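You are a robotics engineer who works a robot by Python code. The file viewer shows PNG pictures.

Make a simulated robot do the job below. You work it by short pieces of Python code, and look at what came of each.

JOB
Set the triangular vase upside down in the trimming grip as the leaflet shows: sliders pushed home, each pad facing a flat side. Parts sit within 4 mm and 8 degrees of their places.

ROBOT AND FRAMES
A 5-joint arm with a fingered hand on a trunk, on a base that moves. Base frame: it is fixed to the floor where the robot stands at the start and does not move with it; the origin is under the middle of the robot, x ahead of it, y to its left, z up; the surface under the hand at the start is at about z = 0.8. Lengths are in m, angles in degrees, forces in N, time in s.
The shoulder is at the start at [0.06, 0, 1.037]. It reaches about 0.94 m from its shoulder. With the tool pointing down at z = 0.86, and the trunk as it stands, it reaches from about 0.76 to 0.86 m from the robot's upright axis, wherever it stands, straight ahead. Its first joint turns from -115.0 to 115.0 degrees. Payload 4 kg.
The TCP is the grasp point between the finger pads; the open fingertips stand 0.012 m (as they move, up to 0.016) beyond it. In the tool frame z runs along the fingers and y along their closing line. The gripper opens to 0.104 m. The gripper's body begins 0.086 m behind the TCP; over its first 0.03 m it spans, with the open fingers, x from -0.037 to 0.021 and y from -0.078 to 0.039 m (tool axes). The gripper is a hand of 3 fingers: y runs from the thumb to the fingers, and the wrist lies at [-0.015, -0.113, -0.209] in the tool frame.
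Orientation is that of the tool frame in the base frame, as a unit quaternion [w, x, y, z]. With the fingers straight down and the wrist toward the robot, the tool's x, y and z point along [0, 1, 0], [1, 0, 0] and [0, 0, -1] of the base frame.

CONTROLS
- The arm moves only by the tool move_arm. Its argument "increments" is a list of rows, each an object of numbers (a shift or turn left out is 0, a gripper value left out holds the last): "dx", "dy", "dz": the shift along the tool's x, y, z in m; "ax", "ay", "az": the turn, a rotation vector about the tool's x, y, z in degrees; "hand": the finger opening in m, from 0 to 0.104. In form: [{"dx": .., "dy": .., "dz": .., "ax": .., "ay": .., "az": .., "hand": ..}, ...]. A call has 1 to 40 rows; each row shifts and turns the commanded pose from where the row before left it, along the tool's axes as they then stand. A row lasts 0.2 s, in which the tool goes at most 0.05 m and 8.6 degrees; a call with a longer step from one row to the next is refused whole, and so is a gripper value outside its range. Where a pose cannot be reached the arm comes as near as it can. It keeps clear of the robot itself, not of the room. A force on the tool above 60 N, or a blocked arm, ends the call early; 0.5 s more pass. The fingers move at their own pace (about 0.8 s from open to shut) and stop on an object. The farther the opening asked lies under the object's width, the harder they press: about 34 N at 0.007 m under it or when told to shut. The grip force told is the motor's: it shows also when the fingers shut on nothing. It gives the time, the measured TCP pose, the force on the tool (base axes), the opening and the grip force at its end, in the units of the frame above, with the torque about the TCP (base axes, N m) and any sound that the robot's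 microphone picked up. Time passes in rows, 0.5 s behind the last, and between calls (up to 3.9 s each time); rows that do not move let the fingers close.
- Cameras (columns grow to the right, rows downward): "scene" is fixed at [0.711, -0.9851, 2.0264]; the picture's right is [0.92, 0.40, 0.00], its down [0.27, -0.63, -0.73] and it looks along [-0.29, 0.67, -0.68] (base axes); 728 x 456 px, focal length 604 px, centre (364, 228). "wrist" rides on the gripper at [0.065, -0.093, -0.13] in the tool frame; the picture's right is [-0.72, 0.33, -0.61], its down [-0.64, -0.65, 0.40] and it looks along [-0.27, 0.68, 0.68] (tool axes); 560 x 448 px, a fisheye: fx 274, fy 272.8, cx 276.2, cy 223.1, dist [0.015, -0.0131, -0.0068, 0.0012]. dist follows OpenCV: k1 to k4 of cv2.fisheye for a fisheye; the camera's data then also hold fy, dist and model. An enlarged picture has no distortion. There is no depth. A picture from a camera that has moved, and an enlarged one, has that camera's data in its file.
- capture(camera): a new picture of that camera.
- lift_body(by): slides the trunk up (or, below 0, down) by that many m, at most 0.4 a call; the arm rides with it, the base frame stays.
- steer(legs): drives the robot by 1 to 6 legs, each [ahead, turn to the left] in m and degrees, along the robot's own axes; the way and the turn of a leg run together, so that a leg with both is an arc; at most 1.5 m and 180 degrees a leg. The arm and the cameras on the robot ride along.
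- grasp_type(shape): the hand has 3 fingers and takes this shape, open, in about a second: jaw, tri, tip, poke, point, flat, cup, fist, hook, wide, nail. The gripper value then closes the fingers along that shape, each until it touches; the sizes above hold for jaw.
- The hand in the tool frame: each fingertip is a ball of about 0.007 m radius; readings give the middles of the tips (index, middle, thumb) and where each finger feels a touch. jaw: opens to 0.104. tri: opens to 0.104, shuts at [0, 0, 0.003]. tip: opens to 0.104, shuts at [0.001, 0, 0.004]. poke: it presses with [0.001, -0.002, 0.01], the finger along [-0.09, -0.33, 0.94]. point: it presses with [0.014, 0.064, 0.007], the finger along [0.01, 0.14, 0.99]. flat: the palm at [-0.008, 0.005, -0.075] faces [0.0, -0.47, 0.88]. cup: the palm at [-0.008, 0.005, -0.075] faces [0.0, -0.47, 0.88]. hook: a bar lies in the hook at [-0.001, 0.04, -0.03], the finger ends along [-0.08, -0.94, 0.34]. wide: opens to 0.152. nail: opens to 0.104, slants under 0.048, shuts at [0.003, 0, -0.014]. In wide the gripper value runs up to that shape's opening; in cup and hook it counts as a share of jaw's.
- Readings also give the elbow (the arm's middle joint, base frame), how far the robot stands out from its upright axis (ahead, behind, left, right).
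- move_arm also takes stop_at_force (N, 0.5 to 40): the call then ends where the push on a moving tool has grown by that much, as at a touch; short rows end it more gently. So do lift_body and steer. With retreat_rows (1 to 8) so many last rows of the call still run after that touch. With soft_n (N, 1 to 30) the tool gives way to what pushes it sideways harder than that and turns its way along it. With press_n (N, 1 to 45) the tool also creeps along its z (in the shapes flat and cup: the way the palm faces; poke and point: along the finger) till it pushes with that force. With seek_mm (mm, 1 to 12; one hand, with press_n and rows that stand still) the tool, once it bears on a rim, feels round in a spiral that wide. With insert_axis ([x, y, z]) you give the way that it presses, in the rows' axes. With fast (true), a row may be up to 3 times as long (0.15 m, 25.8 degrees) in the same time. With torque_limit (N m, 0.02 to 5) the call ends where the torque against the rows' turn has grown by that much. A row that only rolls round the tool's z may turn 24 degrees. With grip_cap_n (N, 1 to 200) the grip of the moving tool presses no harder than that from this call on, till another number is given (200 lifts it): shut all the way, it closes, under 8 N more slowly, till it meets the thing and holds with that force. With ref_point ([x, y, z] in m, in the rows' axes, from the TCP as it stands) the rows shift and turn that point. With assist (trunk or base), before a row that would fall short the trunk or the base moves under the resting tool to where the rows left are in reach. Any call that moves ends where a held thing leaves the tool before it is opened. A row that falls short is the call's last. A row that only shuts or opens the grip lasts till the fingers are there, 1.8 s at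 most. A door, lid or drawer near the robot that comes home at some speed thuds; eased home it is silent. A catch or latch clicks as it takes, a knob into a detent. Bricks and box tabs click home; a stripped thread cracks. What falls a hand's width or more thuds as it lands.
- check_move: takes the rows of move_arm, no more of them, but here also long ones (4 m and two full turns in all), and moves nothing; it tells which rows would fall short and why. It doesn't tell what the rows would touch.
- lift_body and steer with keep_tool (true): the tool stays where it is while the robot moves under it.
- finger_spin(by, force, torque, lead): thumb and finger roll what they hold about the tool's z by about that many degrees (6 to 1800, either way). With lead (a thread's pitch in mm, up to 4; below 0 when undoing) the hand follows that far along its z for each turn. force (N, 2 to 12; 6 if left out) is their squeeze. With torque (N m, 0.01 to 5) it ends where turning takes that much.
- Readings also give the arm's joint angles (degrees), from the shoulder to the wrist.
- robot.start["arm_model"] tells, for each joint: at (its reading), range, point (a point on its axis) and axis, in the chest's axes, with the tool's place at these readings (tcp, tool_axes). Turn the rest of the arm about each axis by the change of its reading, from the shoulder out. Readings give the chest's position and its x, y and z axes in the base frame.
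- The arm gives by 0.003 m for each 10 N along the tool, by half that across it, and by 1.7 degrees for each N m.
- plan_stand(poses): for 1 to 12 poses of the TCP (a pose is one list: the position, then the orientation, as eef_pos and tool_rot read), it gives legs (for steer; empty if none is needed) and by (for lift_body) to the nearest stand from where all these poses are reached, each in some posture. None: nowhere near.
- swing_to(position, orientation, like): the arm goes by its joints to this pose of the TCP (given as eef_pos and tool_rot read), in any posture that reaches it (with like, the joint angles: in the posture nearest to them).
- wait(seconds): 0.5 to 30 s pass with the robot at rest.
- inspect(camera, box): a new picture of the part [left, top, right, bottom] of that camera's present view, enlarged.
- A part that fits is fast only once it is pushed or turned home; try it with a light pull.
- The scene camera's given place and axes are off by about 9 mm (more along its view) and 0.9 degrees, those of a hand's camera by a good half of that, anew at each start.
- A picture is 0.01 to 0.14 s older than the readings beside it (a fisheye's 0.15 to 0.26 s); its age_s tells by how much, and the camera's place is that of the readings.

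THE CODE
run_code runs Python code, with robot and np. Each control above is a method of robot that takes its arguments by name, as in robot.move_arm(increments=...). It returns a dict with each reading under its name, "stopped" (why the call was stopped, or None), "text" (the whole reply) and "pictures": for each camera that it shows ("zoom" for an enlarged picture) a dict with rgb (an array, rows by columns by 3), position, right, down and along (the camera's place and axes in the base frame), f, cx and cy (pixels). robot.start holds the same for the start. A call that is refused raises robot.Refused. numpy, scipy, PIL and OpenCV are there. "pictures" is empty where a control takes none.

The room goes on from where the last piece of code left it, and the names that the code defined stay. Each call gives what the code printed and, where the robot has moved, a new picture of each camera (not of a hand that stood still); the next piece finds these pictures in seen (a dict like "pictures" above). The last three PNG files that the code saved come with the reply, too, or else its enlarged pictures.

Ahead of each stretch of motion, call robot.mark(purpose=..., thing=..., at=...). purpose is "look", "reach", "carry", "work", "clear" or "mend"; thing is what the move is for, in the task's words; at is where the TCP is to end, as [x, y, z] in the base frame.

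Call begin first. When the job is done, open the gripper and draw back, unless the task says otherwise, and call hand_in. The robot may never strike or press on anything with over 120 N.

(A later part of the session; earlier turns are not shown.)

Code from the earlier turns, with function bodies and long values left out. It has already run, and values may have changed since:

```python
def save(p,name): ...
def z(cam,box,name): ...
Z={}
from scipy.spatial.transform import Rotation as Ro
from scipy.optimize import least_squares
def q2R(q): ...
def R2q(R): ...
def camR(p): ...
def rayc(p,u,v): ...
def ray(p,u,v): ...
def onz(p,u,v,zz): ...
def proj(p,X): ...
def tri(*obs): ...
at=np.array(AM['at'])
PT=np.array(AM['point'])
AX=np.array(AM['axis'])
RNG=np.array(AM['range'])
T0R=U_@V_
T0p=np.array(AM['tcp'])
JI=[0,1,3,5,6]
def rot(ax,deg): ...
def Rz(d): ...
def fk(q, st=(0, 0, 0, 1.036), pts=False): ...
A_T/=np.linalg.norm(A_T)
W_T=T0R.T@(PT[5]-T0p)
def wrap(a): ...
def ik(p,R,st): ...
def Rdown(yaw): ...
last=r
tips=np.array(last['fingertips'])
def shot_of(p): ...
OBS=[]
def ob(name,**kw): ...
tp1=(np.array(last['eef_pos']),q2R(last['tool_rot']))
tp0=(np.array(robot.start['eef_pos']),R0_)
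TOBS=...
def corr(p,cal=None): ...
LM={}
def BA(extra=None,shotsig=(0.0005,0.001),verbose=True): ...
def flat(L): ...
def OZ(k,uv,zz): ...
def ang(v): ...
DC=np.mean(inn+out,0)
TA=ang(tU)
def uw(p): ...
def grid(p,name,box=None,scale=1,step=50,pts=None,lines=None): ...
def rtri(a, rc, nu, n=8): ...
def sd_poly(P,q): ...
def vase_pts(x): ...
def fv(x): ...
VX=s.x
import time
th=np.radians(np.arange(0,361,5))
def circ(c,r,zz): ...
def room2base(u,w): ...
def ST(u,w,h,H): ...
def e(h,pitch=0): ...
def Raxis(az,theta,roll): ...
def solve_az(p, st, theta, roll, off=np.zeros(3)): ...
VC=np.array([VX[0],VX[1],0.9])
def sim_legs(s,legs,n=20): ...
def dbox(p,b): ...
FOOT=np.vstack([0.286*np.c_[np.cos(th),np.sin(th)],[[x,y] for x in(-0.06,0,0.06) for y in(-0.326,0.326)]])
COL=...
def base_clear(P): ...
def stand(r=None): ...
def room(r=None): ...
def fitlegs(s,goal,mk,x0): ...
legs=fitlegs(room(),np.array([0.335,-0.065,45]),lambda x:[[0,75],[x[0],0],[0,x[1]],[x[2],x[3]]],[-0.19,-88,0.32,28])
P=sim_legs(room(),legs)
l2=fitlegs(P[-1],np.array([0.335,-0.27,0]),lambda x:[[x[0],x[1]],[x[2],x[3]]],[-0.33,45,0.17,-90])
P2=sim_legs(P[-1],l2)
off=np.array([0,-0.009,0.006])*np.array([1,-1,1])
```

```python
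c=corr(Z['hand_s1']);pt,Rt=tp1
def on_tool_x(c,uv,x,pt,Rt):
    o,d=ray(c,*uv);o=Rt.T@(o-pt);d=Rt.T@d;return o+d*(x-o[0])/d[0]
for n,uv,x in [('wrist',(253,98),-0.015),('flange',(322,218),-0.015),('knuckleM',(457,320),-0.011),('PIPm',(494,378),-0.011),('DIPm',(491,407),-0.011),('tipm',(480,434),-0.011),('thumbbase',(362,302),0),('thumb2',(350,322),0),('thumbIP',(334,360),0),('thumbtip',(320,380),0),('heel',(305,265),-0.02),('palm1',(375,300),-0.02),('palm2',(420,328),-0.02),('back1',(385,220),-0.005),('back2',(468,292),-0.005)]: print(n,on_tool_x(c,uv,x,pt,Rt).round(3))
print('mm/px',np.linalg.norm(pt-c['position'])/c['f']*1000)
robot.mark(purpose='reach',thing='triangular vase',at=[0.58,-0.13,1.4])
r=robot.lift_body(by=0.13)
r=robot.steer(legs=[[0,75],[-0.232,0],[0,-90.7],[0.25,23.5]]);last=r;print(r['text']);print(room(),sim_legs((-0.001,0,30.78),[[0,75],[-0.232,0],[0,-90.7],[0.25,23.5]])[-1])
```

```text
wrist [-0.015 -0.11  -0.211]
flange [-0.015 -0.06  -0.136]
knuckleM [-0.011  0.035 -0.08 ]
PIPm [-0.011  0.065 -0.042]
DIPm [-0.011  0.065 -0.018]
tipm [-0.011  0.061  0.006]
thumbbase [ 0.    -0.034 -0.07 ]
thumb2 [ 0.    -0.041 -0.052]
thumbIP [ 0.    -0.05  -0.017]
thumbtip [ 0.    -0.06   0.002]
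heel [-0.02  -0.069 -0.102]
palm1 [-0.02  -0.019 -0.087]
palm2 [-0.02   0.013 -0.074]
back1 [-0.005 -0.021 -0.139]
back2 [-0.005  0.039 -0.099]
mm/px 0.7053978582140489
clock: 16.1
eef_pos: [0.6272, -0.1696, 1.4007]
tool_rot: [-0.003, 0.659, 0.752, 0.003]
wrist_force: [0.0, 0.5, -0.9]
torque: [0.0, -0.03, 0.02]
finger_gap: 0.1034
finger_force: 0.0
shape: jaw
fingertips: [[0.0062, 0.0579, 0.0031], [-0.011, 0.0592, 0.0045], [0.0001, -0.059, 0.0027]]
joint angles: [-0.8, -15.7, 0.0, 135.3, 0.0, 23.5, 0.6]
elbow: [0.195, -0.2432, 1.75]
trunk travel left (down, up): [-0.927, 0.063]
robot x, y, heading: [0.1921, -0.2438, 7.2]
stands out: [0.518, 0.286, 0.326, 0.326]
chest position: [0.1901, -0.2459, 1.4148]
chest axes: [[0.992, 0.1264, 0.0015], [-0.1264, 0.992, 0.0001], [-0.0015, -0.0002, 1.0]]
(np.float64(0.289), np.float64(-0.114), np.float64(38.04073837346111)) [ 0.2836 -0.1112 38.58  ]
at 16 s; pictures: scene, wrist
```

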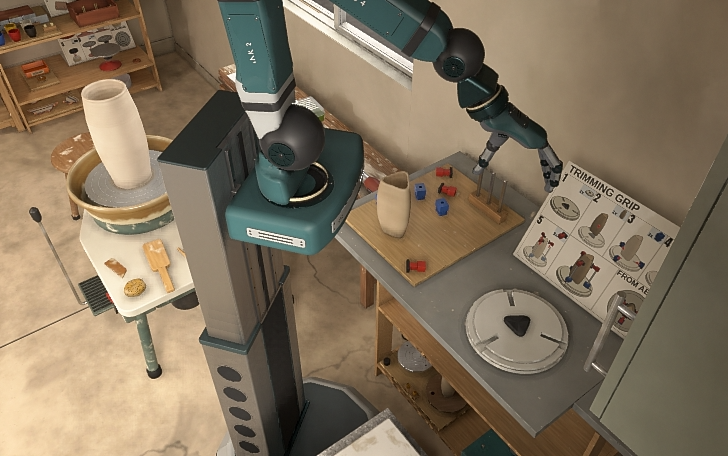

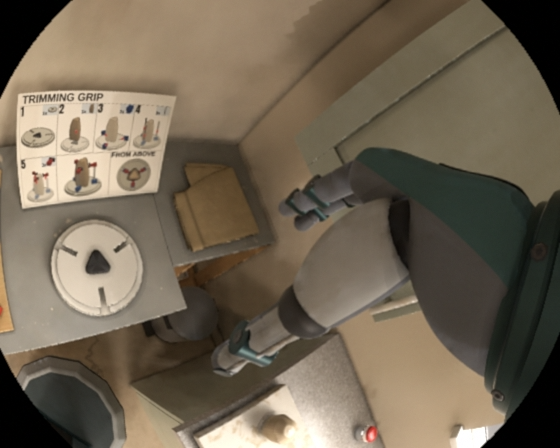

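```python
Z['W2']=seen['wrist'];tp2=(np.array(last['eef_pos']),q2R(last['tool_rot']))
Z['disc_w2']=z('wrist',[50,217,146,318],'a.png')
Z['gap']=z('wrist',[40,335,230,448],'b.png')
Z['hand_s2']=z('scene',[460,120,580,200],'c.png')
c=corr(Z['disc_w2']);grid(Z['disc_w2'],'a.png',None,1.8,50,pts=[proj(c,LM[n])[0] for n in LM if n[0] in 'ABC'])
c=corr(Z['hand_s2']);grid(Z['hand_s2'],'c.png',None,1.3,50,pts=proj(c,tips@tp2[1].T+tp2[0]))
```

```text
3.21 times; it has an f, cx and cy of its own (560, 560, 3)
1.04 times; it has an f, cx and cy of its own (560, 560, 3)
5.70 times; it has an f, cx and cy of its own (456, 728, 3)
at 16 s; pictures: b.png, a.png, c.png
```

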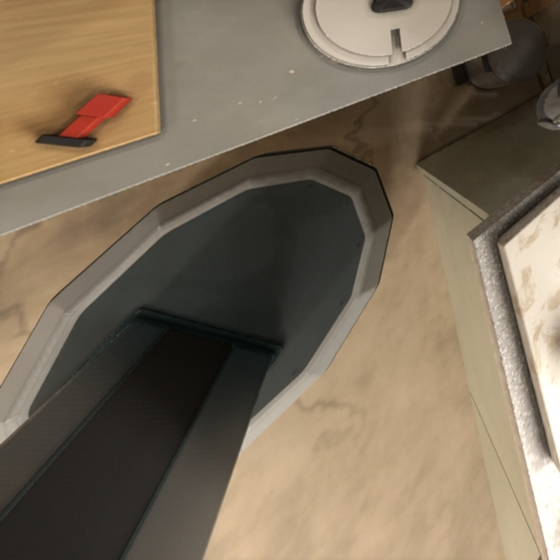

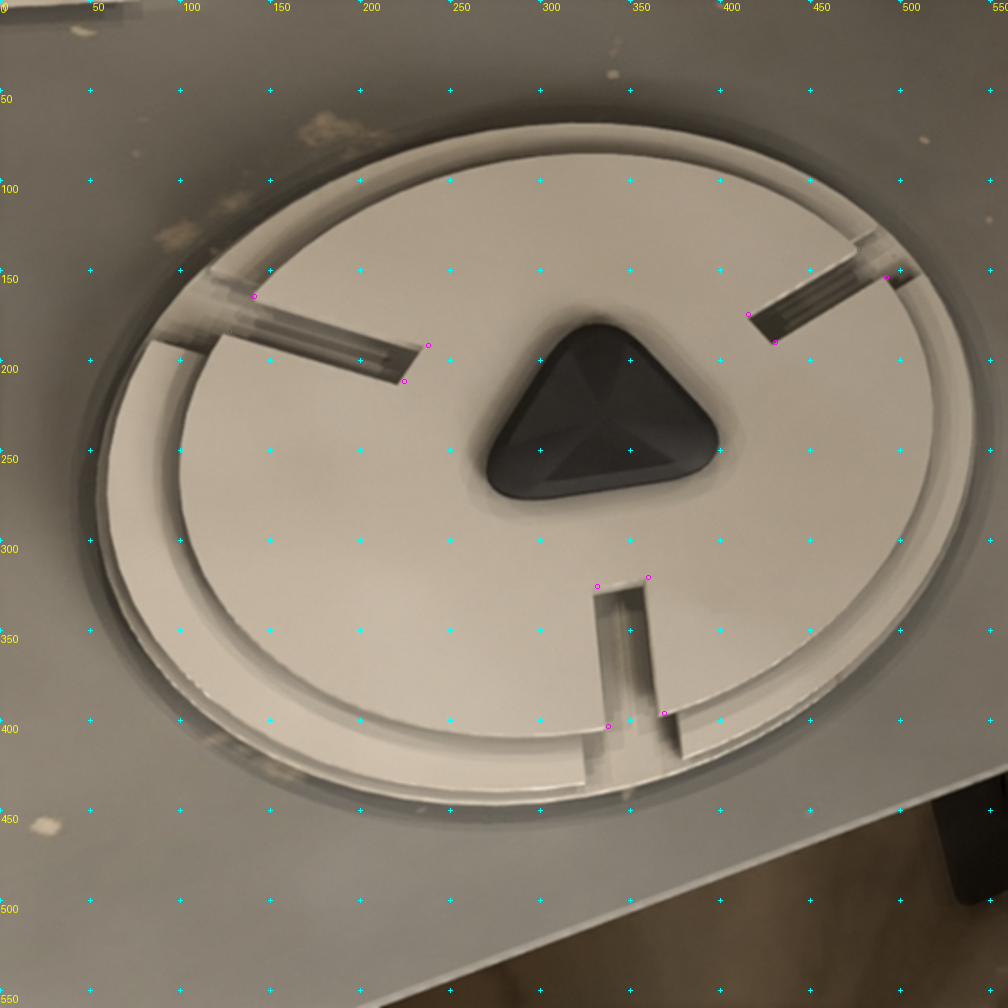

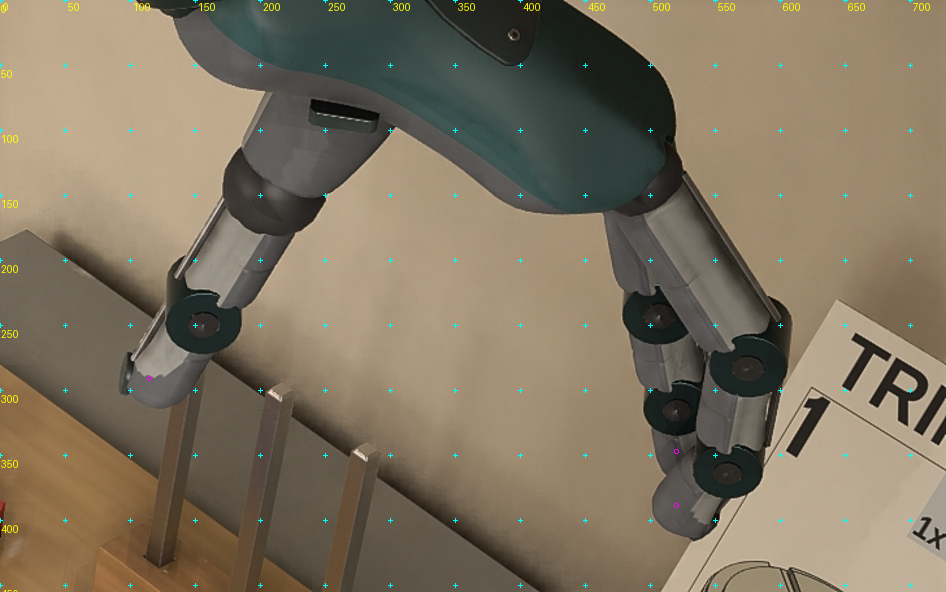

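```python
ob('Ai1',disc_w2=(221,213));ob('Ai2',disc_w2=(234.5,193));ob('Ao1',disc_w2=(123,185));ob('Ao2',disc_w2=(141,166))
ob('Bi2',disc_w2=(329,329));ob('Bi1',disc_w2=(358,322));ob('Bo2',disc_w2=(336,405));ob('Bo1',disc_w2=(365,397))
ob('Ci1',disc_w2=(415.5,176.5));ob('Ci2',disc_w2=(429,192));ob('Co1',disc_w2=(476,139));ob('Co2',disc_w2=(492.5,154))
ob('b1',gap=(161,133));ob('t1',gap=(511,44));ob('cnt',gap=(498,243))
OBS[:]=[o for o in OBS if (o[0],o[1]) not in [('Ao2','disc_w'),('Bo2','disc_s'),('cnt','gap')]]
TOBS+=[(tips[2],'hand_s2',(123,287),tp2),(tips[1],'hand_s2',(527,388),tp2)]
BA(flat)
def disc_est():
    inn=[(LM[c+'i1']+LM[c+'i2'])/2 for c in 'ABC'];out=[(LM[c+'o1']+LM[c+'o2'])/2 for c in 'ABC'];D=np.mean(inn+out,0)
    return D,np.mean([wrap(ang(a-D)-k) for a,k in zip(inn+out,[120,240,0]*2)]),[round(np.linalg.norm(a-D),4) for a in inn+out]
DC,DA,rr=disc_est();print(DC,DA,rr,LM['b1'],LM['b4'],uw(OZ('gap',(417,165),0)))
cs_,cw_=corr(Z['vase_s1']),corr(Z['vase_w1b']);BZ=LM['b1'][2]
s=least_squares(fv,VX,x_scale=[.001,.001,1,.001,.001,.001,.001,.001,.001,.02,.001,.02],loss='soft_l1');VX=s.x;print(VX,s.cost)
r=robot.steer(legs=[[0.062,7]]);last=r;print(r['text']);print(room())
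```

```text
res ('t1', 'counter', (265, 58)) [-0.2  1.8]
  res ('lf', 'W1', (103, 197)) [-0.6  2. ]
S [-0.0035 -0.0003 -0.0038 -0.0098  0.0069  0.0051] W [-0.0012  0.0033  0.0048 -0.0046  0.0062 -0.0055] cost 29.981094871237403
[ 0.6984 -0.0003  0.8292] -5.541616997437397 [np.float64(0.058), np.float64(0.0584), np.float64(0.0586), np.float64(0.1058), np.float64(0.1059), np.float64(0.1054)] [0.4154 0.0385 0.809 ] [0.631  0.4081 0.809 ] [ 0.671 -0.08 ]
[  0.2941   0.2112 -97.5943   0.1904   0.0224   0.0329   0.037    0.037    0.0303   0.5206   0.0266   0.561 ] 22.022229603627807
clock: 17.6
eef_pos: [0.6765, -0.1041, 1.4006]
tool_rot: [-0.002, 0.612, 0.791, 0.003]
wrist_force: [-0.8, -0.5, 0.1]
torque: [-0.01, -0.04, 0.02]
finger_gap: 0.1034
finger_force: 0.0
shape: jaw
fingertips: [[0.0062, 0.0579, 0.0031], [-0.011, 0.0592, 0.0045], [0.0001, -0.059, 0.0027]]
joint angles: [-0.8, -15.8, 0.0, 135.2, 0.0, 23.5, 0.6]
elbow: [0.2598, -0.2361, 1.7518]
trunk travel left (down, up): [-0.927, 0.063]
robot x, y, heading: [0.2527, -0.234, 14.3]
stands out: [0.519, 0.286, 0.326, 0.326]
chest position: [0.2517, -0.2338, 1.4139]
chest axes: [[0.969, 0.2469, 0.0011], [-0.2469, 0.969, 0.0001], [-0.001, -0.0003, 1.0]]
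(np.float64(0.336), np.float64(-0.072), np.float64(45.07400187176483))
at 18 s; pictures: scene, wrist
```

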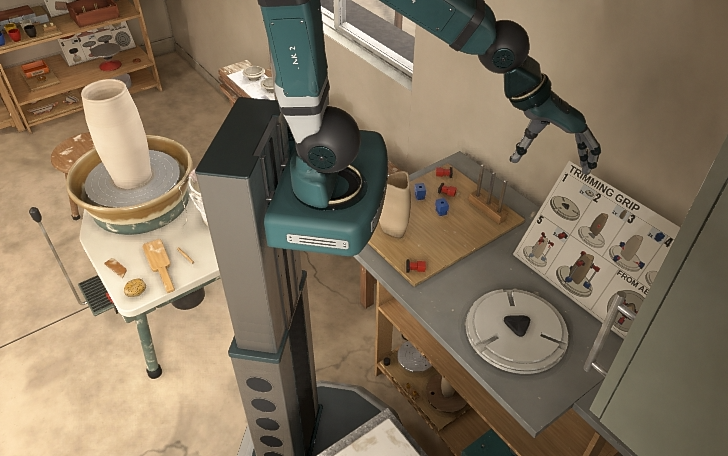

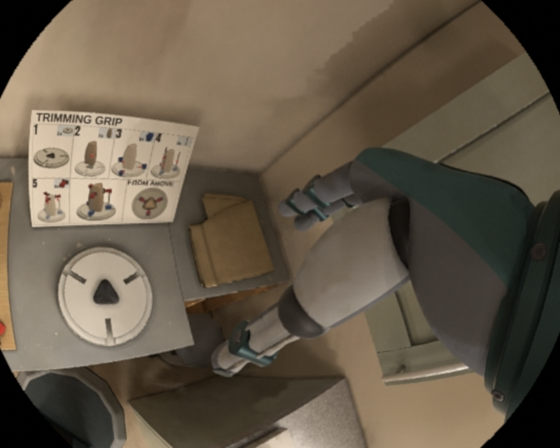

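```python
Z['W3']=seen['wrist'];tp3=(np.array(last['eef_pos']),q2R(last['tool_rot']))
CO=[]
for (p_,R_),k in zip([tp0,tp1,tp2,tp3],['W0','W1','W2','W3']):
    CO.append((R_.T@(Z[k]['position']-p_),R_.T@camR(Z[k])));print(CO[-1][0],np.degrees(Ro.from_matrix(CO[0][1].T@CO[-1][1]).as_rotvec()))
print(fk(last['joint angles'],stand())[0]-tp3[0])
from scipy.interpolate import CubicSpline,PchipInterpolator
def hand_spheres(g):
    s=g/0.104;S=[]
    def chain(P,rad,n=3):
        for i in range(len(P)-1):
            for t in np.linspace(0,1,n+1)[:-1]: S.append([*(P[i]+(P[i+1]-P[i])*t),rad[i]+(rad[i+1]-rad[i])*t])
        S.append([*P[-1],rad[-1]])
    L=lambda a,b:np.array(a)+(np.array(b)-np.array(a))*s
    dz=-0.016*max(0,(g-0.104)/0.048)
    for xk,xt in [(0.012,0.006),(-0.016,-0.011)]:
        chain([np.array([xk,0.035,-0.08]),np.r_[(xk+xt)/2,L([0.036,-0.033],[0.064,-0.041])]+[0,0,dz/3],np.r_[xt,L([0.023,-0.013],[0.064,-0.018])]+[0,0,dz*.7],np.array([xt,g/2+0.007,0.004+dz])],[0.011,0.0105,0.009,0.007])
    chain([np.array([0,-0.034,-0.075]),np.r_[0,L([-0.03,-0.048],[-0.041,-0.052])],np.r_[0,L([-0.019,-0.016],[-0.05,-0.017])]+[0,0,dz*.6],np.array([0,-g/2-0.007,0.003+dz])],[0.017,0.012,0.009,0.007])
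    for x in(-0.018,0.003):
        for t in np.linspace(0,1,6): S.append([x,0.021-0.078*t,-0.091-0.028*t,0.02])
    for t in np.linspace(0,1,5): S.append([*(np.array([-0.015,-0.06,-0.138])*(1-t)+W_T*t),0.038+0.008*t])
    S.append([0.065,-0.093,-0.13,0.022])
    return np.array(S)
def sd_box(P,c,half,yaw=0):
    q=np.abs((P-np.array(c))@Rz(yaw))-half;return np.linalg.norm(np.maximum(q,0),axis=1)+np.minimum(q.max(1),0)
def sd_cyl(P,c,r,z0,z1):
    q=np.c_[np.hypot(P[:,0]-c[0],P[:,1]-c[1])-r,np.abs(P[:,2]-(z0+z1)/2)-(z1-z0)/2];return np.linalg.norm(np.maximum(q,0),axis=1)+np.minimum(q.max(1),0)
VPROF=CubicSpline([0,.25,.5,.75,1],VX[4:9]);VH=VX[3]
def sd_vase(P,c,nu,z0,flip):
    t=(P[:,2]-z0)/VH;tc=np.clip(t,0,1);a=VPROF(1-tc if flip else tc);rc=VX[9]*a;b=a-rc
    q=P[:,:2]-np.array(c[:2]);r=np.hypot(*q.T);an=np.radians(np.abs((np.degrees(np.arctan2(q[:,1],q[:,0]))-nu+60)%120-60));x=r*np.cos(an)-b;y=r*np.sin(an)-np.sqrt(3)*b
    d=np.where(y>0,np.hypot(x,y),x)-rc;dz=np.abs(t-.5)*VH-VH/2
    return np.hypot(np.maximum(d,0),np.maximum(dz,0))+np.minimum(np.maximum(d,dz),0)
def R3(u,w,zz): return np.r_[room2base(u,w),zz]
def sd_leaf(P):
    a=LM['lf'];b=np.array([1.0011,0.0593,0.8035]);c=np.array([0.7071,0.3959,1.0562]);ex=(b-a)/np.linalg.norm(b-a);ey=c-a;ey=ey-ex*(ey@ex);h=np.linalg.norm(ey);ey/=h;n=np.cross(ex,ey)
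    q=np.abs((P-(a+b)/2-ey*h/2)@np.c_[ex,ey,n])-[np.linalg.norm(b-a)/2,h/2,0.004];return np.linalg.norm(np.maximum(q,0),axis=1)+np.minimum(q.max(1),0)
ENV=dict(table=lambda P:sd_box(P,R3(0.6,0.48,0.4),[0.645,0.29,0.398],TA),board=lambda P:sd_box(P,R3(0.155,0.465,0.8),[0.18,0.22,0.009],TA),
 wall=lambda P:0.76-(P@Rz(TA))[:,1],leaf=sd_leaf,counter=lambda P:sd_box(P,R3(1.13,-1.065,0.47),[0.5,1,0.47],TA),
 disc=lambda P:np.minimum(sd_cyl(P,DC,0.106,0.8,0.829),sd_cyl(P,DC,0.125,0.8,0.821)),rack=lambda P:sd_box(P,np.r_[LM['rod2'][:2],0.822],[0.065,0.015,0.014],TA),
 vase=lambda P:sd_vase(P,VX[:2],VX[2],BZ,False))
def addbox(n,c,half,yaw): ENV[n]=lambda P,c=np.array(c),half=np.array(half),yaw=yaw:sd_box(P,c,half,yaw)
for i in '123': addbox('rod'+i,np.r_[LM['rod'+i][:2],0.885],[0.004,0.004,0.072],TA)
addbox('s1',[0.391,0.342,0.829],[0.0172,0.014,0.02],-48);addbox('s2',[0.3075,0.384,0.829],[0.0172,0.014,0.02],-60);addbox('s3',[0.215,0.305,0.829],[0.022,0.022,0.02],0)
for n,c_,a_ in [('p1',[0.413,0.097],201),('p2',[0.396,0.43],185.5),('p3',[0.33,0.506],21.6)]: addbox(n,np.r_[c_,0.821]+0.016*e(a_),[0.027,0.016,0.012],a_)
def clear(p,R,g,st,skip=(),extra=None):
    S=hand_spheres(g);P=S[:,:3]@R.T+p;rad=S[:,3];q,oop,m=ik(p,R,st);o={}
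    if q is not None:
        pts=fk(q,st,True)[2];F=np.array([pts[3]+(pts[2]-pts[3])*t for t in np.linspace(0.1,1,8)]);P=np.vstack([P,F]);rad=np.r_[rad,np.full(8,0.045)]
        B=(P-[st[0],st[1],0])@Rz(st[2]);o['self']=(np.minimum(sd_box(B,[-0.1,0,st[3]/2],[0.068,0.14,st[3]/2+0.1]),sd_box(B,[0.06,0,st[3]-0.155],[0.1,0.16,0.045]))-rad).min()
    if extra is not None: P=np.vstack([P,extra[:,:3]@R.T+p]);rad=np.r_[rad,extra[:,3]]
    for k,f in ENV.items():
        if k not in skip: o[k]=(f(P)-rad).min()
    return o,q,m
def params(p,R):
    a=R@A_T;thv=np.degrees(np.arccos(-a[2]));az=ang(a);R0=Raxis(az,thv,0);qq=Ro.from_matrix(R0.T@R).as_quat();return thv,wrap(np.degrees(2*np.arctan2(qq[:3]@A_T,qq[3])))
def cur(r=None):
    r=r or last;return np.array(r['eef_pos']),q2R(r['tool_rot'])
def path(wps,st,start=None,vmax=0.035,wmax=7,off=np.zeros(3),ease=True):
    """wps: list of (point,theta,roll,gap); smooth path through them on the arm's 5-joint manifold"""
    p0,R0=start or cur();K=[np.r_[p0+R0@off,params(p0,R0),wps[0][3] if GAP is None else GAP]]+[np.r_[w[0],w[1],w[2],w[3]] for w in wps];K=np.array(K)
    d=np.diff(K,axis=0);s=np.r_[0,np.cumsum(np.maximum(np.maximum(np.linalg.norm(d[:,:3],axis=1)/vmax,np.hypot(d[:,3],d[:,4])/wmax),0.3))]
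    f=PchipInterpolator(s,K);ss=np.linspace(0,s[-1],160);pose=lambda k:(lambda R:(k[:3]-R@off,R,k[5]))(solve_az(k[:3],st,k[3],k[4],off)[1])
    D=[pose(f(x)) for x in ss]
    c=np.r_[0,np.cumsum([max(np.linalg.norm(b[0]-a[0])/vmax,np.degrees(Ro.from_matrix(a[1].T@b[1]).magnitude())/wmax,1e-4) for a,b in zip(D,D[1:])])]
    n=int(np.ceil(c[-1]))+(2 if ease and c[-1]>2 else 0);v=np.ones(n)
    if ease and c[-1]>2: v[0]=v[-1]=0.35;v[1]=min(v[1],0.75);v[-2]=min(v[-2],0.75)
    u=np.cumsum(v)/v.sum()*c[-1]
    return [pose(f(np.interp(x,c,ss))) for x in u]
def rows_of(poses,start=None,hand=True):
    p,R=start or cur();rows=[]
    for p1,R1,g in poses:
        d=R.T@(p1-p);a=np.degrees(Ro.from_matrix(R.T@R1).as_rotvec());row=dict(dx=d[0],dy=d[1],dz=d[2],ax=a[0],ay=a[1],az=a[2])
        if hand: row['hand']=g
        rows.append({k:round(float(v),5) for k,v in row.items()});p,R=p1,R1
    return rows
def audit(poses,st,skip=(),extra=None,lim=0.03):
    best={};mm=99
    for i,(p,R,g) in enumerate(poses):
        o,q,m=clear(p,R,g,st,skip,extra)
        if m<mm: mm=m;qm=(i,None if q is None else q[JI].round(0))
        for k,v in o.items():
            if v<best.get(k,(9,))[0]: best[k]=(round(float(v),4),i)
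    print(len(poses),'rows; joint margin',round(mm,1),qm,'near:',{k:v for k,v in best.items() if v[0]<lim})
st=stand();GAP=0.104
offv=np.array([0,0.007,0.009]);PV=np.r_[VX[:2],0.904]
az,Rg=solve_az(PV,st,77,-90,offv);pg=PV-Rg@offv;print(az-TA,pg,Rg,uw(pg))
print(clear(pg,Rg,0.14,st))
pre=pg-Rg[:,2]*0.045+[0,0,0.025]
wps=[(R3(0.42,0.36,1.24),42,-35,0.14),(R3(0.19,0.28,1.06),62,-82,0.145),(pre,72,-90,0.145)]
PS=path(wps,st);audit(PS,st)
for p_,R_,g in PS[::2]: print(uw(p_),p_[2].round(3),ik(p_,R_,st)[0][JI].round(0),round(clear(p_,R_,g,st)[0]['self'],3),round(clear(p_,R_,g,st)[0]['vase'],3))
print(robot.check_move(increments=rows_of(PS,hand=False))['text'])
```

```text
[ 0.0657 -0.0905 -0.13  ] [0. 0. 0.]
[ 0.0638 -0.0903 -0.1298] [ 0.1514 -0.1064  0.0899]
[ 0.0655 -0.0905 -0.1297] [ 0.3054 -0.0325  0.0221]
[ 0.065  -0.0901 -0.1307] [ 0.1306 -0.1549  0.0966]
[ 0.0009  0.0002 -0.0004]
127.54750186803314 [0.2956 0.2002 0.9066] [[ 0.0265 -0.8622  0.5059]
 [-0.2234  0.4882  0.8437]
 [-0.9744 -0.1354 -0.1796]] [0.152 0.323]
({'self': np.float64(0.07121147812241489), 'table': np.float64(0.059278532024476895), 'board': np.float64(0.06978379748654401), 'wall': np.float64(0.4368890142138852), 'leaf': np.float64(0.3051922589848772), 'counter': np.float64(0.3691422111257947), 'disc': np.float64(0.24723056610640373), 'rack': np.float64(0.28269900102923956), 'vase': np.float64(0.012953477241493023), 'rod1': np.float64(0.28264383994478415), 'rod2': np.float64(0.28176338294361536), 'rod3': np.float64(0.28637620908621575), 's1': np.float64(0.17524157720961625), 's2': np.float64(0.15280347241548692), 's3': np.float64(0.06130489141869933), 'p1': np.float64(0.06686731574238597), 'p2': np.float64(0.22251672535330644), 'p3': np.float64(0.27539868968623304)}, array([ -82.4735,  102.223 ,    0.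    ,  105.4652,    0.    , -104.6953,  -89.9983]), np.float64(10.304728208459991))
28 rows; joint margin -9.8 (17, array([-63.,  32., 157., -59., -61.])) near: {'self': (-0.0438, 21)}
[0.627 0.263] 1.395 [ -2. -16. 136.  23.  -0.] 0.187 0.563
[0.592 0.292] 1.37 [-10. -13. 138.  17.  -6.] 0.19 0.524
[0.55 0.32] 1.34 [-18.  -9. 140.  11. -12.] 0.193 0.481
[0.507 0.342] 1.31 [-25.  -5. 143.   3. -19.] 0.151 0.44
[0.465 0.357] 1.278 [-33.   1. 145.  -6. -26.] 0.11 0.388
[0.425 0.36 ] 1.244 [-39.   6. 148. -16. -34.] 0.07 0.327
[0.387 0.353] 1.214 [-46.  12. 151. -27. -42.] 0.036 0.267
[0.348 0.34 ] 1.189 [-52.  19. 154. -39. -50.] 0.014 0.213
[0.31  0.325] 1.166 [-59.  27. 156. -52. -58.] -0.003 0.166
[0.273 0.31 ] 1.141 [-66.  37. 157. -66. -65.] -0.035 0.129
[0.235 0.294] 1.113 [-74.  50. 154. -80. -73.] -0.041 0.097
[0.197 0.281] 1.071 [-80.  65. 148. -94. -81.] -0.036 0.054
[0.169 0.278] 1.009 [ -85.   82.  135. -103.  -86.] 0.003 0.034
[0.153 0.278] 0.951 [ -86.   94.  121. -106.  -90.] 0.043 0.036
would fall short: row 11, 12, 13, 14, 15, 16, 17, 18, 19, 20, 21, 22, 23, 24, 25, 26, 27, 28 (row 11: joint 3 at its end (1 is at the shoulder); short by 0.009 m and 2.0 degrees; another posture of the arm reaches the last pose; with assist the robot looks for a place from which the rows are in reach)
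fingertips at the last pose, as now bent (base frame): [[0.223, 0.187, 0.923], [0.222, 0.193, 0.938], [0.327, 0.14, 0.95]]
at 18 s; pictures: scene, wrist
```

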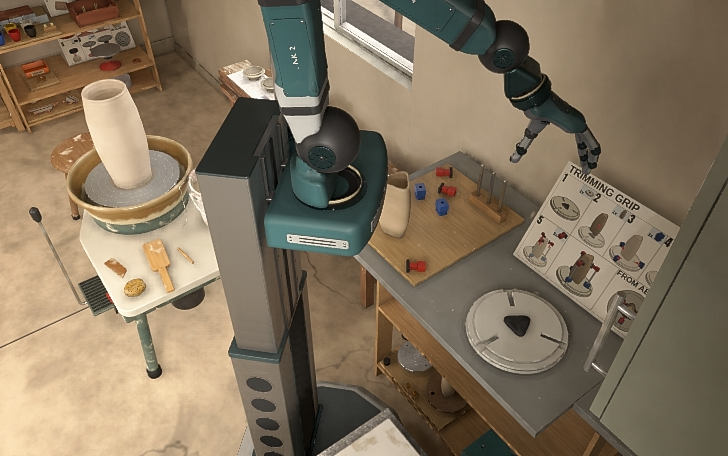

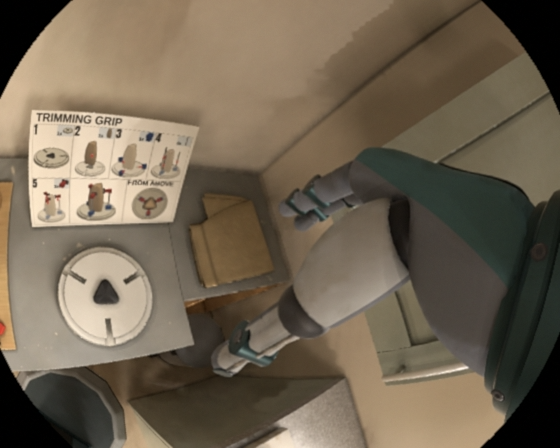

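```python
pre=pg-Rg[:,2]*0.05+[0,0,0.012]
wps=[(R3(0.52,0.33,1.10),36,-30,0.145),(R3(0.31,0.255,0.975),55,-72,0.145),(R3(0.19,0.23,0.94),64,-88,0.145),(pre,72,-90,0.145)]
PS=path(wps,st);audit(PS,st,lim=0.05)
for p_,R_,g in PS[::2]: print(uw(p_),p_[2].round(3),ik(p_,R_,st)[0][JI].round(0),round(clear(p_,R_,g,st)[0]['self'],3),round(clear(p_,R_,g,st)[0]['vase'],3))
print(robot.check_move(increments=rows_of(PS,hand=False))['text'])
```

```text
30 rows; joint margin 0.9 (16, array([-43.,  64., 146., -76., -55.])) near: {'self': (-0.0423, 20), 'vase': (0.0412, 29)}
[0.632 0.261] 1.39 [ -2. -15. 136.  22.   0.] 0.188 0.562
[0.618 0.279] 1.334 [ -5.  -8. 140.  11.  -3.] 0.2 0.517
[0.599 0.298] 1.271 [-10.   2. 143.  -1.  -8.] 0.18 0.468
[0.575 0.314] 1.209 [-14.  14. 144. -14. -14.] 0.145 0.416
[0.546 0.325] 1.147 [-19.  26. 143. -25. -22.] 0.123 0.352
[0.516 0.33 ] 1.094 [-25.  37. 142. -35. -31.] 0.099 0.3
[0.481 0.322] 1.06 [-30.  46. 143. -48. -40.] 0.069 0.257
[0.444 0.307] 1.036 [-37.  55. 145. -62. -48.] 0.024 0.193
[0.407 0.292] 1.016 [-43.  64. 146. -76. -55.] -0.016 0.136
[0.37  0.276] 0.999 [-51.  73. 145. -88. -62.] -0.036 0.092
[0.332 0.262] 0.984 [-59.  81. 143. -97. -68.] -0.042 0.063
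[0.293 0.249] 0.969 [ -68.   88.  139. -103.  -75.] -0.028 0.043
[0.25  0.235] 0.957 [ -77.   92.  135. -106.  -81.] -0.015 0.052
[0.2   0.227] 0.944 [ -86.   95.  130. -108.  -87.] 0.011 0.063
[0.158 0.264] 0.929 [ -87.   98.  119. -107.  -90.] 0.043 0.044
would fall short: row 17, 18, 19, 20, 21, 22, 23, 24, 25, 26, 28, 29 (row 17: the arm would meet the robot's body; short by 0.015 m and 5.0 degrees; another posture of the arm reaches the last pose; with assist the robot looks for a place from which the rows are in reach)
fingertips at the last pose, as now bent (base frame): [[0.221, 0.182, 0.911], [0.22, 0.189, 0.926], [0.325, 0.136, 0.938]]
at 18 s; pictures: scene, wrist
```

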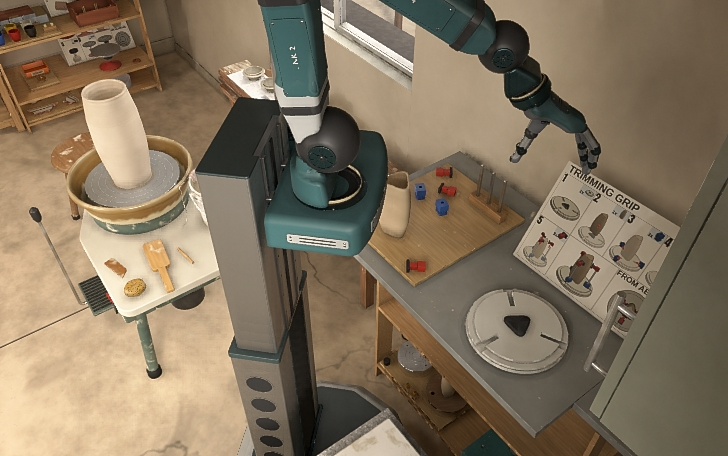

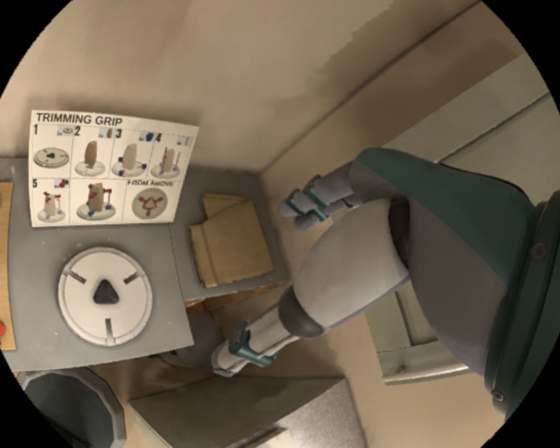

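```python
from scipy.optimize import minimize
AXN=[AX[j]/np.linalg.norm(AX[j]) if j in JI else None for j in range(7)]
def fkv(Q,st):
    n=len(Q);R=np.tile(np.eye(3),(n,1,1));t=np.zeros((n,3));P=[]
    for i,j in enumerate(JI):
        P.append(R@PT[j]+t);Rj=Ro.from_rotvec(np.radians(Q[:,i]-at[j])[:,None]*AXN[j]).as_matrix();t=t+np.einsum('nij,nj->ni',R,PT[j]-Rj@PT[j]);R=R@Rj
    B=Rz(st[2]);o=np.array([st[0],st[1],st[3]]);return (R@T0p+t)@B.T+o,B@R@T0R,[x@B.T+o for x in P]
def clearv(Q,st,g,skip=(),extra=None):
    p,R,pts=fkv(Q,st);S=hand_spheres(g)
    if extra is not None: S=np.vstack([S,extra])
    P=np.einsum('nij,kj->nki',R,S[:,:3])+p[:,None];F=np.stack([pts[3]+(pts[2]-pts[3])*t for t in np.linspace(0.1,1,8)],1);P=np.concatenate([P,F],1);rad=np.r_[S[:,3],np.full(8,0.045)];n,k,_=P.shape;Pf=P.reshape(-1,3)
    B=(Pf-[st[0],st[1],0])@Rz(st[2]);D={'self':np.minimum(sd_box(B,[-0.1,0,st[3]/2],[0.068,0.14,st[3]/2+0.1]),sd_box(B,[0.06,0,st[3]-0.155],[0.1,0.16,0.045]))}
    for kk,f in ENV.items():
        if kk not in skip: D[kk]=f(Pf)
    return {kk:(d.reshape(n,k)-rad).min(1) for kk,d in D.items()},p,R
def plan(goal,st,g,start=None,vias=None,margin=0.035,skip=(),extra=None,nk=3,maxtilt=None):
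    p0,R0=start or cur();q0=ik(p0,R0,st)[0][JI];q1=ik(goal[0],goal[1],st)[0][JI];ts=np.linspace(0,1,nk+2);tt=np.linspace(0,1,41)
    X0=np.array([q0+(q1-q0)*t for t in ts[1:-1]])
    if vias: 
        K=np.array([q0]+[ik(v[0],v[1],st)[0][JI] for v in vias]+[q1]);X0=PchipInterpolator(np.linspace(0,1,len(K)),K)(ts[1:-1])
    Dend=clearv(np.array([q0,q1]),st,g,skip,extra)[0];lo,hi=RNG[JI,0],RNG[JI,1]
    mj=np.minimum(4,np.minimum(np.minimum(q0-lo,hi-q0),np.minimum(q1-lo,hi-q1)))
    sp=lambda x:CubicSpline(ts,np.vstack([q0,x.reshape(nk,5),q1]),bc_type='natural')
    def f(x):
        Q=sp(x)(tt);D,p,R=clearv(Q,st,g,skip,extra);r=[np.diff(Q,axis=0).ravel()*0.15,np.diff(p,axis=0).ravel()*25,np.diff(Q,2,axis=0).ravel()*0.6]
        for k,d in D.items():
            mg=min(margin,0.02) if k=='self' else margin
            need=np.minimum(mg,np.minimum(Dend[k][0]+0.6*np.linalg.norm(p-p[0],axis=1),Dend[k][1]+0.6*np.linalg.norm(p-p[-1],axis=1)));r.append(np.maximum(need-d,0)*300)
        r+=[np.maximum(lo+mj-Q,0).ravel()*2,np.maximum(Q-hi+mj,0).ravel()*2]
        if maxtilt is not None:
            up=R0.T@np.array([0,0,1.]);r.append(np.maximum(np.degrees(np.arccos(np.clip((R@up)[:,2],-1,1)))-maxtilt,0))
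        return np.concatenate(r)
    s=least_squares(f,X0.ravel(),max_nfev=40,diff_step=1e-4);return sp(s.x)
def sample(spl,st,g,vmax=0.035,wmax=7,g0=None):
    tt=np.linspace(0,1,200);p,R,_=fkv(spl(tt),st)
    c=np.r_[0,np.cumsum(np.maximum(np.maximum(np.linalg.norm(np.diff(p,axis=0),axis=1)/vmax,np.degrees(Ro.from_matrix(np.einsum('nji,njk->nik',R[:-1],R[1:])).magnitude())/wmax),1e-5))]
    n=int(np.ceil(c[-1]))+2;v=np.ones(n);v[0]=v[-1]=0.35;v[1]=min(v[1],0.75);v[-2]=min(v[-2],0.75);u=np.cumsum(v)/v.sum()*c[-1];p,R,_=fkv(spl(np.interp(u,c,tt)),st)
    return [(a,b,g) for a,b in zip(p,R)]
pre=pg-Rg[:,2]*0.05+[0,0,0.015];Rpre=solve_az(pre,st,72,-90)[1]
v1=R3(0.33,0.45,1.17);v2=R3(0.13,0.33,1.07)
t0=time.time();spl=plan((pre,Rpre),st,0.145,vias=[(v1,solve_az(v1,st,45,-50)[1]),(v2,solve_az(v2,st,62,-85)[1])],nk=4);PS=sample(spl,st,0.145);print(time.time()-t0);audit(PS,st,lim=0.05)
for p_,R_,g in PS[::2]: print(uw(p_),p_[2].round(3),ik(p_,R_,st)[0][JI].round(0),round(clear(p_,R_,g,st)[0]['self'],3),round(clear(p_,R_,g,st)[0]['vase'],3))
print(robot.check_move(increments=rows_of(PS,hand=False))['text'])
```

```text
6.336323022842407
27 rows; joint margin 3.1 (0, array([ -2., -15., 136.,  22.,  -0.])) near: {'self': (0.0239, 20), 'vase': (0.0344, 23)}
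[0.63  0.264] 1.393 [ -2. -15. 136.  22.  -0.] 0.188 0.565
[0.602 0.294] 1.352 [ -9.  -9. 138.  15.  -6.] 0.199 0.523
[0.565 0.322] 1.308 [-16.  -3. 140.   7. -13.] 0.185 0.474
[0.522 0.344] 1.265 [-24.   4. 141.  -2. -20.] 0.141 0.425
[0.478 0.361] 1.225 [-31.  11. 142. -11. -27.] 0.105 0.364
[0.43  0.374] 1.189 [-39.  19. 143. -20. -33.] 0.084 0.297
[0.381 0.383] 1.156 [-46.  27. 143. -30. -40.] 0.072 0.233
[0.329 0.385] 1.128 [-54.  34. 143. -41. -46.] 0.047 0.174
[0.277 0.38 ] 1.103 [-61.  42. 142. -52. -52.] 0.035 0.121
[0.225 0.365] 1.078 [-69.  51. 140. -64. -59.] 0.032 0.073
[0.18 0.34] 1.05 [-77.  61. 138. -76. -65.] 0.024 0.044
[0.149 0.311] 1.014 [-83.  73. 133. -89. -73.] 0.027 0.037
[0.142 0.288] 0.962 [ -86.   89.  124. -101.  -84.] 0.04 0.036
[0.151 0.274] 0.931 [ -87.   98.  117. -107.  -90.] 0.048 0.041
would fall short: row 18, 19, 20, 21, 22, 23, 24, 25, 26, 27 (row 18: the arm would meet the robot's body; short by 0.028 m and 6.0 degrees; another posture of the arm reaches the last pose; with assist the robot looks for a place from which the rows are in reach)
fingertips at the last pose, as now bent (base frame): [[0.221, 0.182, 0.914], [0.219, 0.188, 0.93], [0.325, 0.136, 0.941]]
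at 18 s; pictures: scene, wrist
```

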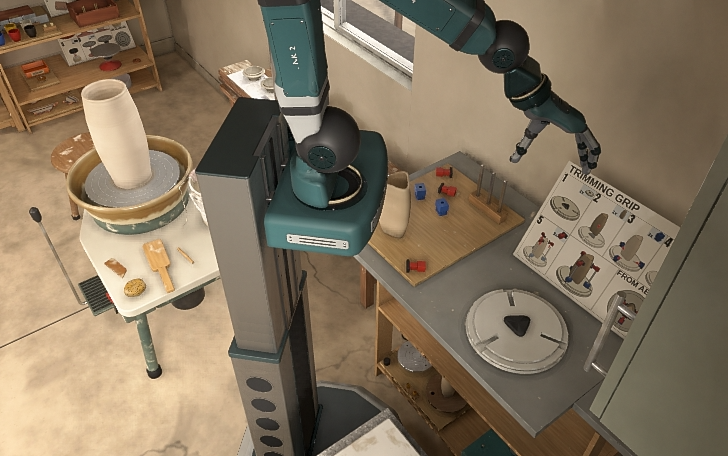

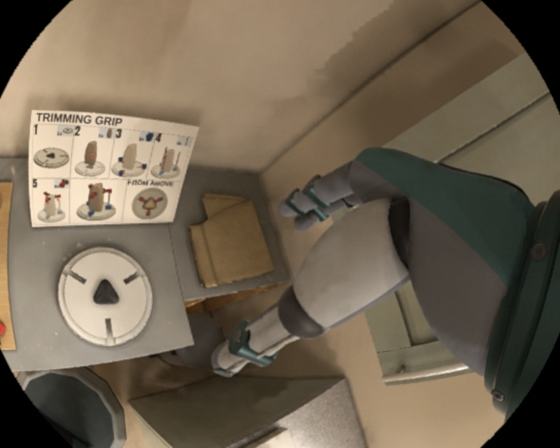

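```python
def probe(q5):
    p,R,_=fkv(np.array([q5],float),st);t=robot.check_move(increments=rows_of([(p[0],R[0],0.1)],hand=False))['text']
    return ('would fall short' not in t) or ('another posture' in t),t
def q_from_wrist(j1,r,h,theta,roll):
    az=st[2]-j1;R=Raxis(az,theta,roll);w=np.array([st[0],st[1],st[3]])+0.06*e(st[2])+r*e(az)+[0,0,h];return ik(w-R@W_T,R,st)
for j1 in (0,-45,-65,-85):
    for h in (-0.1,-0.2,-0.3,-0.4,-0.45):
        s_=''
        for r_ in (0.1,0.14,0.18,0.22,0.26,0.3,0.34):
            q,o,m=q_from_wrist(j1,r_,h,50,-70)
            s_+=' .' if m<0 else (' Y' if probe(q[JI])[0] else ' n')
        print(j1,h,s_)
print(probe([-65,46,141,-58,-55])[1]);print(probe([-87,98,117,-107,-90])[1])
```

```text
0 -0.1  . . . . Y Y Y
0 -0.2  . . . Y Y Y Y
0 -0.3  Y Y Y Y Y Y Y
0 -0.4  Y Y Y Y Y Y Y
0 -0.45  Y Y Y Y Y Y Y
-45 -0.1  . . . . Y Y Y
-45 -0.2  . . . Y Y Y Y
-45 -0.3  Y Y Y Y Y Y Y
-45 -0.4  Y Y Y Y Y Y Y
-45 -0.45  Y Y Y Y Y Y Y
-65 -0.1  . . . . n Y Y
-65 -0.2  . . . n n Y Y
-65 -0.3  n n n Y Y Y Y
-65 -0.4  Y Y Y Y Y Y Y
-65 -0.45  Y Y Y Y Y Y Y
-85 -0.1  . . . . Y Y Y
-85 -0.2  . . . n Y Y Y
-85 -0.3  Y Y Y Y Y Y Y
-85 -0.4  Y Y Y Y Y Y Y
-85 -0.45  Y Y Y Y Y Y Y
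would fall short: row 1 (row 1: joint 2, 3 at its end (1 is at the shoulder); short by 0.426 m and 94.0 degrees; the last pose is in reach with the trunk moved by -0.25 m; with assist the robot looks for a place from which the rows are in reach)
fingertips at the last pose, as now bent (base frame): [[0.378, 0.245, 1.085], [0.39, 0.253, 1.095], [0.441, 0.146, 1.092]]
would fall short: row 1 (row 1: joint 2 at its end (1 is at the shoulder); short by 0.646 m and 150.0 degrees; another posture of the arm reaches the last pose; with assist the robot looks for a place from which the rows are in reach)
fingertips at the last pose, as now bent (base frame): [[0.221, 0.182, 0.914], [0.22, 0.188, 0.93], [0.325, 0.136, 0.941]]
at 18 s; pictures: scene, wrist
```

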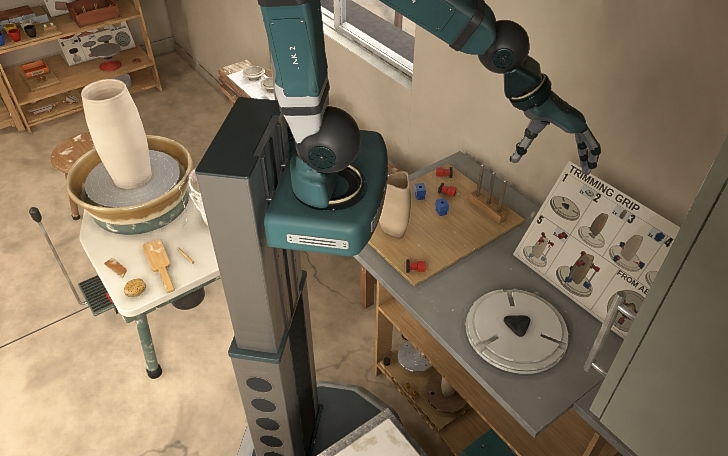

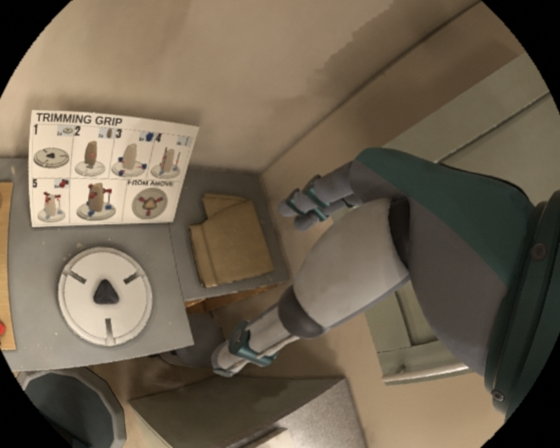

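```python
def sd_self(B,st): return np.minimum(sd_box(B,[-0.1,0,st[3]/2],[0.068,0.145,st[3]/2+0.1]),sd_box(B,[0.055,0,st[3]-0.145],[0.1,0.215,0.055]))
def clearv(Q,st,g,skip=(),extra=None):
    p,R,pts=fkv(Q,st);S=hand_spheres(g)
    if extra is not None: S=np.vstack([S,extra])
    P=np.einsum('nij,kj->nki',R,S[:,:3])+p[:,None];F=np.stack([pts[3]+(pts[2]-pts[3])*t for t in np.linspace(0.1,1,8)],1);P=np.concatenate([P,F],1);rad=np.r_[S[:,3],np.full(8,0.045)];n,k,_=P.shape;Pf=P.reshape(-1,3)
    D={'self':sd_self((Pf-[st[0],st[1],0])@Rz(st[2]),st)}
    for kk,f in ENV.items():
        if kk not in skip: D[kk]=f(Pf)
    return {kk:(d.reshape(n,k)-rad).min(1) for kk,d in D.items()},p,R
def clear(p,R,g,st,skip=(),extra=None):
    q,oop,m=ik(p,R,st)
    if q is None: return {},q,m
    return {k:float(v[0]) for k,v in clearv(q[JI][None],st,g,skip,extra)[0].items()},q,m
spl=plan((pre,Rpre),st,0.145,vias=[(v1,solve_az(v1,st,45,-50)[1]),(v2,solve_az(v2,st,62,-85)[1])],nk=4);PS=sample(spl,st,0.145);audit(PS,st,lim=0.05)
for p_,R_,g in PS[::2]: print(uw(p_),p_[2].round(3),ik(p_,R_,st)[0][JI].round(0),round(clear(p_,R_,g,st)[0]['self'],3),round(clear(p_,R_,g,st)[0]['vase'],3))
print(robot.check_move(increments=rows_of(PS,hand=False))['text'])
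```

```text
33 rows; joint margin 2.9 (0, array([ -2., -15., 136.,  23.,   0.])) near: {'self': (0.004, 32), 'table': (0.0363, 26), 'board': (0.035, 27), 'vase': (0.0343, 29)}
[0.627 0.262] 1.393 [ -2. -15. 136.  23.   0.] 0.188 0.565
[0.589 0.285] 1.354 [ -9. -11. 138.  20.  -3.] 0.196 0.518
[0.541 0.303] 1.31 [-17.  -5. 140.  16.  -7.] 0.177 0.465
[0.488 0.314] 1.269 [-26.   1. 141.  12. -11.] 0.131 0.402
[0.434 0.32 ] 1.229 [-35.   7. 142.   7. -15.] 0.081 0.321
[0.378 0.322] 1.193 [-45.  14. 142.   1. -19.] 0.038 0.243
[0.323 0.319] 1.158 [-54.  21. 141.  -5. -24.] 0.021 0.171
[0.27  0.311] 1.124 [-63.  28. 140. -12. -28.] 0.027 0.109
[0.219 0.298] 1.089 [-72.  36. 139. -19. -33.] 0.024 0.069
[0.168 0.283] 1.049 [-80.  44. 136. -27. -38.] 0.034 0.035
[0.122 0.268] 1.002 [-88.  54. 130. -34. -43.] 0.045 0.059
[0.085 0.254] 0.947 [-93.  66. 123. -41. -48.] 0.053 0.042
[0.062 0.24 ] 0.885 [-97.  78. 114. -50. -54.] 0.051 0.039
[0.068 0.24 ] 0.851 [-97.  89. 110. -65. -64.] 0.037 0.038
[0.095 0.255] 0.866 [-94.  94. 111. -82. -74.] 0.023 0.034
[0.13  0.269] 0.905 [-90.  97. 115. -98. -85.] 0.012 0.037
[0.151 0.274] 0.931 [ -87.   98.  117. -107.  -90.] 0.004 0.041
every row is in reach
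fingertips at the last pose, as now bent (base frame): [[0.221, 0.182, 0.914], [0.219, 0.188, 0.929], [0.325, 0.136, 0.941]]
at 18 s; pictures: scene, wrist
```

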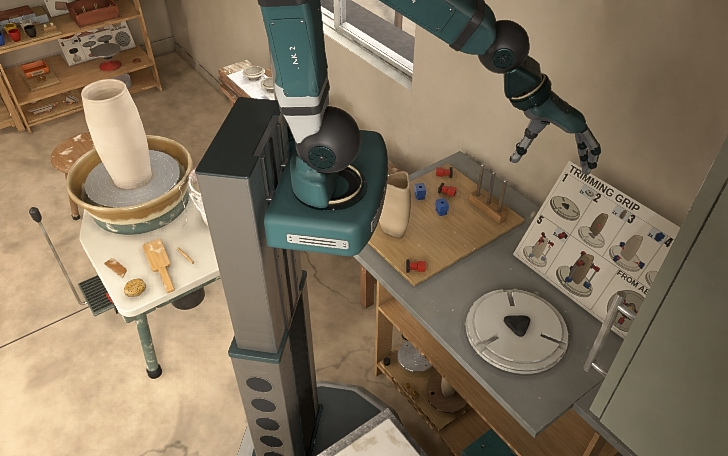

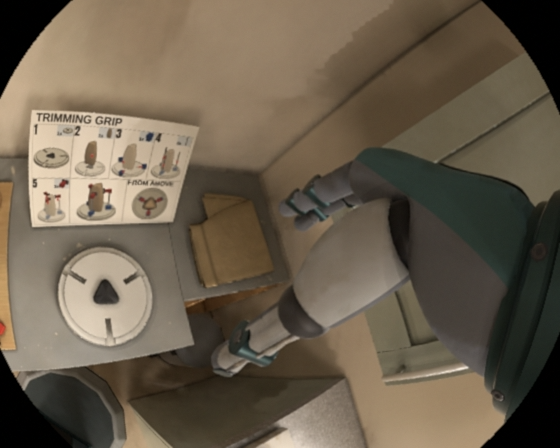

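```python
wps=[(R3(0.47,0.33,1.26),33,-15,0.145),(R3(0.27,0.335,1.135),36,-35,0.145),(R3(0.14,0.285,1.04),46,-55,0.145),(R3(0.125,0.262,0.965),60,-78,0.145),(pre,72,-90,0.145)]
PS=path(wps,st);audit(PS,st,lim=0.05)
for i,(p_,R_,g) in enumerate(PS): 
    if i>10: print(i,uw(p_),p_[2].round(3),ik(p_,R_,st)[0][JI].round(0),round(clear(p_,R_,g,st)[0]['self'],3),round(clear(p_,R_,g,st)[0]['vase'],3))
print(robot.check_move(increments=rows_of(PS+path([(pg,77,-90,0.145)],st,start=PS[-1][:2]),hand=False))['text'])
```

```text
29 rows; joint margin 0.9 (10, array([-45.,  13., 146., -13., -24.])) near: {'self': (-0.0232, 22), 'vase': (0.0412, 28)}
11 [0.351 0.344] 1.186 [-49.  16. 146. -17. -26.] 0.019 0.229
12 [0.324 0.344] 1.17 [-54.  20. 146. -21. -29.] 0.012 0.198
13 [0.298 0.341] 1.154 [-58.  24. 145. -25. -32.] 0.012 0.168
14 [0.273 0.336] 1.137 [-62.  28. 145. -29. -35.] 0.003 0.14
15 [0.249 0.329] 1.121 [-66.  32. 145. -33. -38.] -0.011 0.116
16 [0.224 0.32 ] 1.106 [-70.  35. 144. -38. -40.] -0.011 0.098
17 [0.2   0.311] 1.092 [-75.  39. 144. -43. -43.] -0.008 0.084
18 [0.177 0.302] 1.077 [-78.  44. 143. -48. -46.] -0.008 0.07
19 [0.157 0.293] 1.061 [-82.  48. 141. -53. -50.] -0.009 0.062
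20 [0.142 0.286] 1.044 [-85.  53. 140. -59. -54.] -0.013 0.06
21 [0.134 0.28 ] 1.025 [-86.  59. 138. -66. -59.] -0.021 0.061
22 [0.129 0.274] 1.008 [-88.  65. 136. -73. -64.] -0.023 0.054
23 [0.126 0.268] 0.992 [-89.  71. 134. -80. -69.] -0.019 0.049
24 [0.125 0.264] 0.975 [-90.  77. 131. -86. -75.] -0.021 0.047
25 [0.126 0.262] 0.96 [-91.  84. 128. -93. -80.] -0.016 0.045
26 [0.135 0.266] 0.945 [ -89.   91.  123. -100.  -85.] -0.006 0.044
27 [0.146 0.271] 0.935 [ -88.   96.  119. -105.  -88.] -0.001 0.046
28 [0.151 0.274] 0.931 [ -87.   98.  117. -107.  -90.] 0.004 0.041
would fall short: row 22, 23, 24, 25, 26, 27, 28, 29, 30, 31 (row 22: the arm would meet the robot's body; short by 0.016 m and 5.0 degrees; another posture of the arm reaches the last pose; with assist the robot looks for a place from which the rows are in reach)
fingertips at the last pose, as now bent (base frame): [[0.248, 0.23, 0.892], [0.247, 0.235, 0.909], [0.348, 0.173, 0.914]]
at 18 s; pictures: scene, wrist
```

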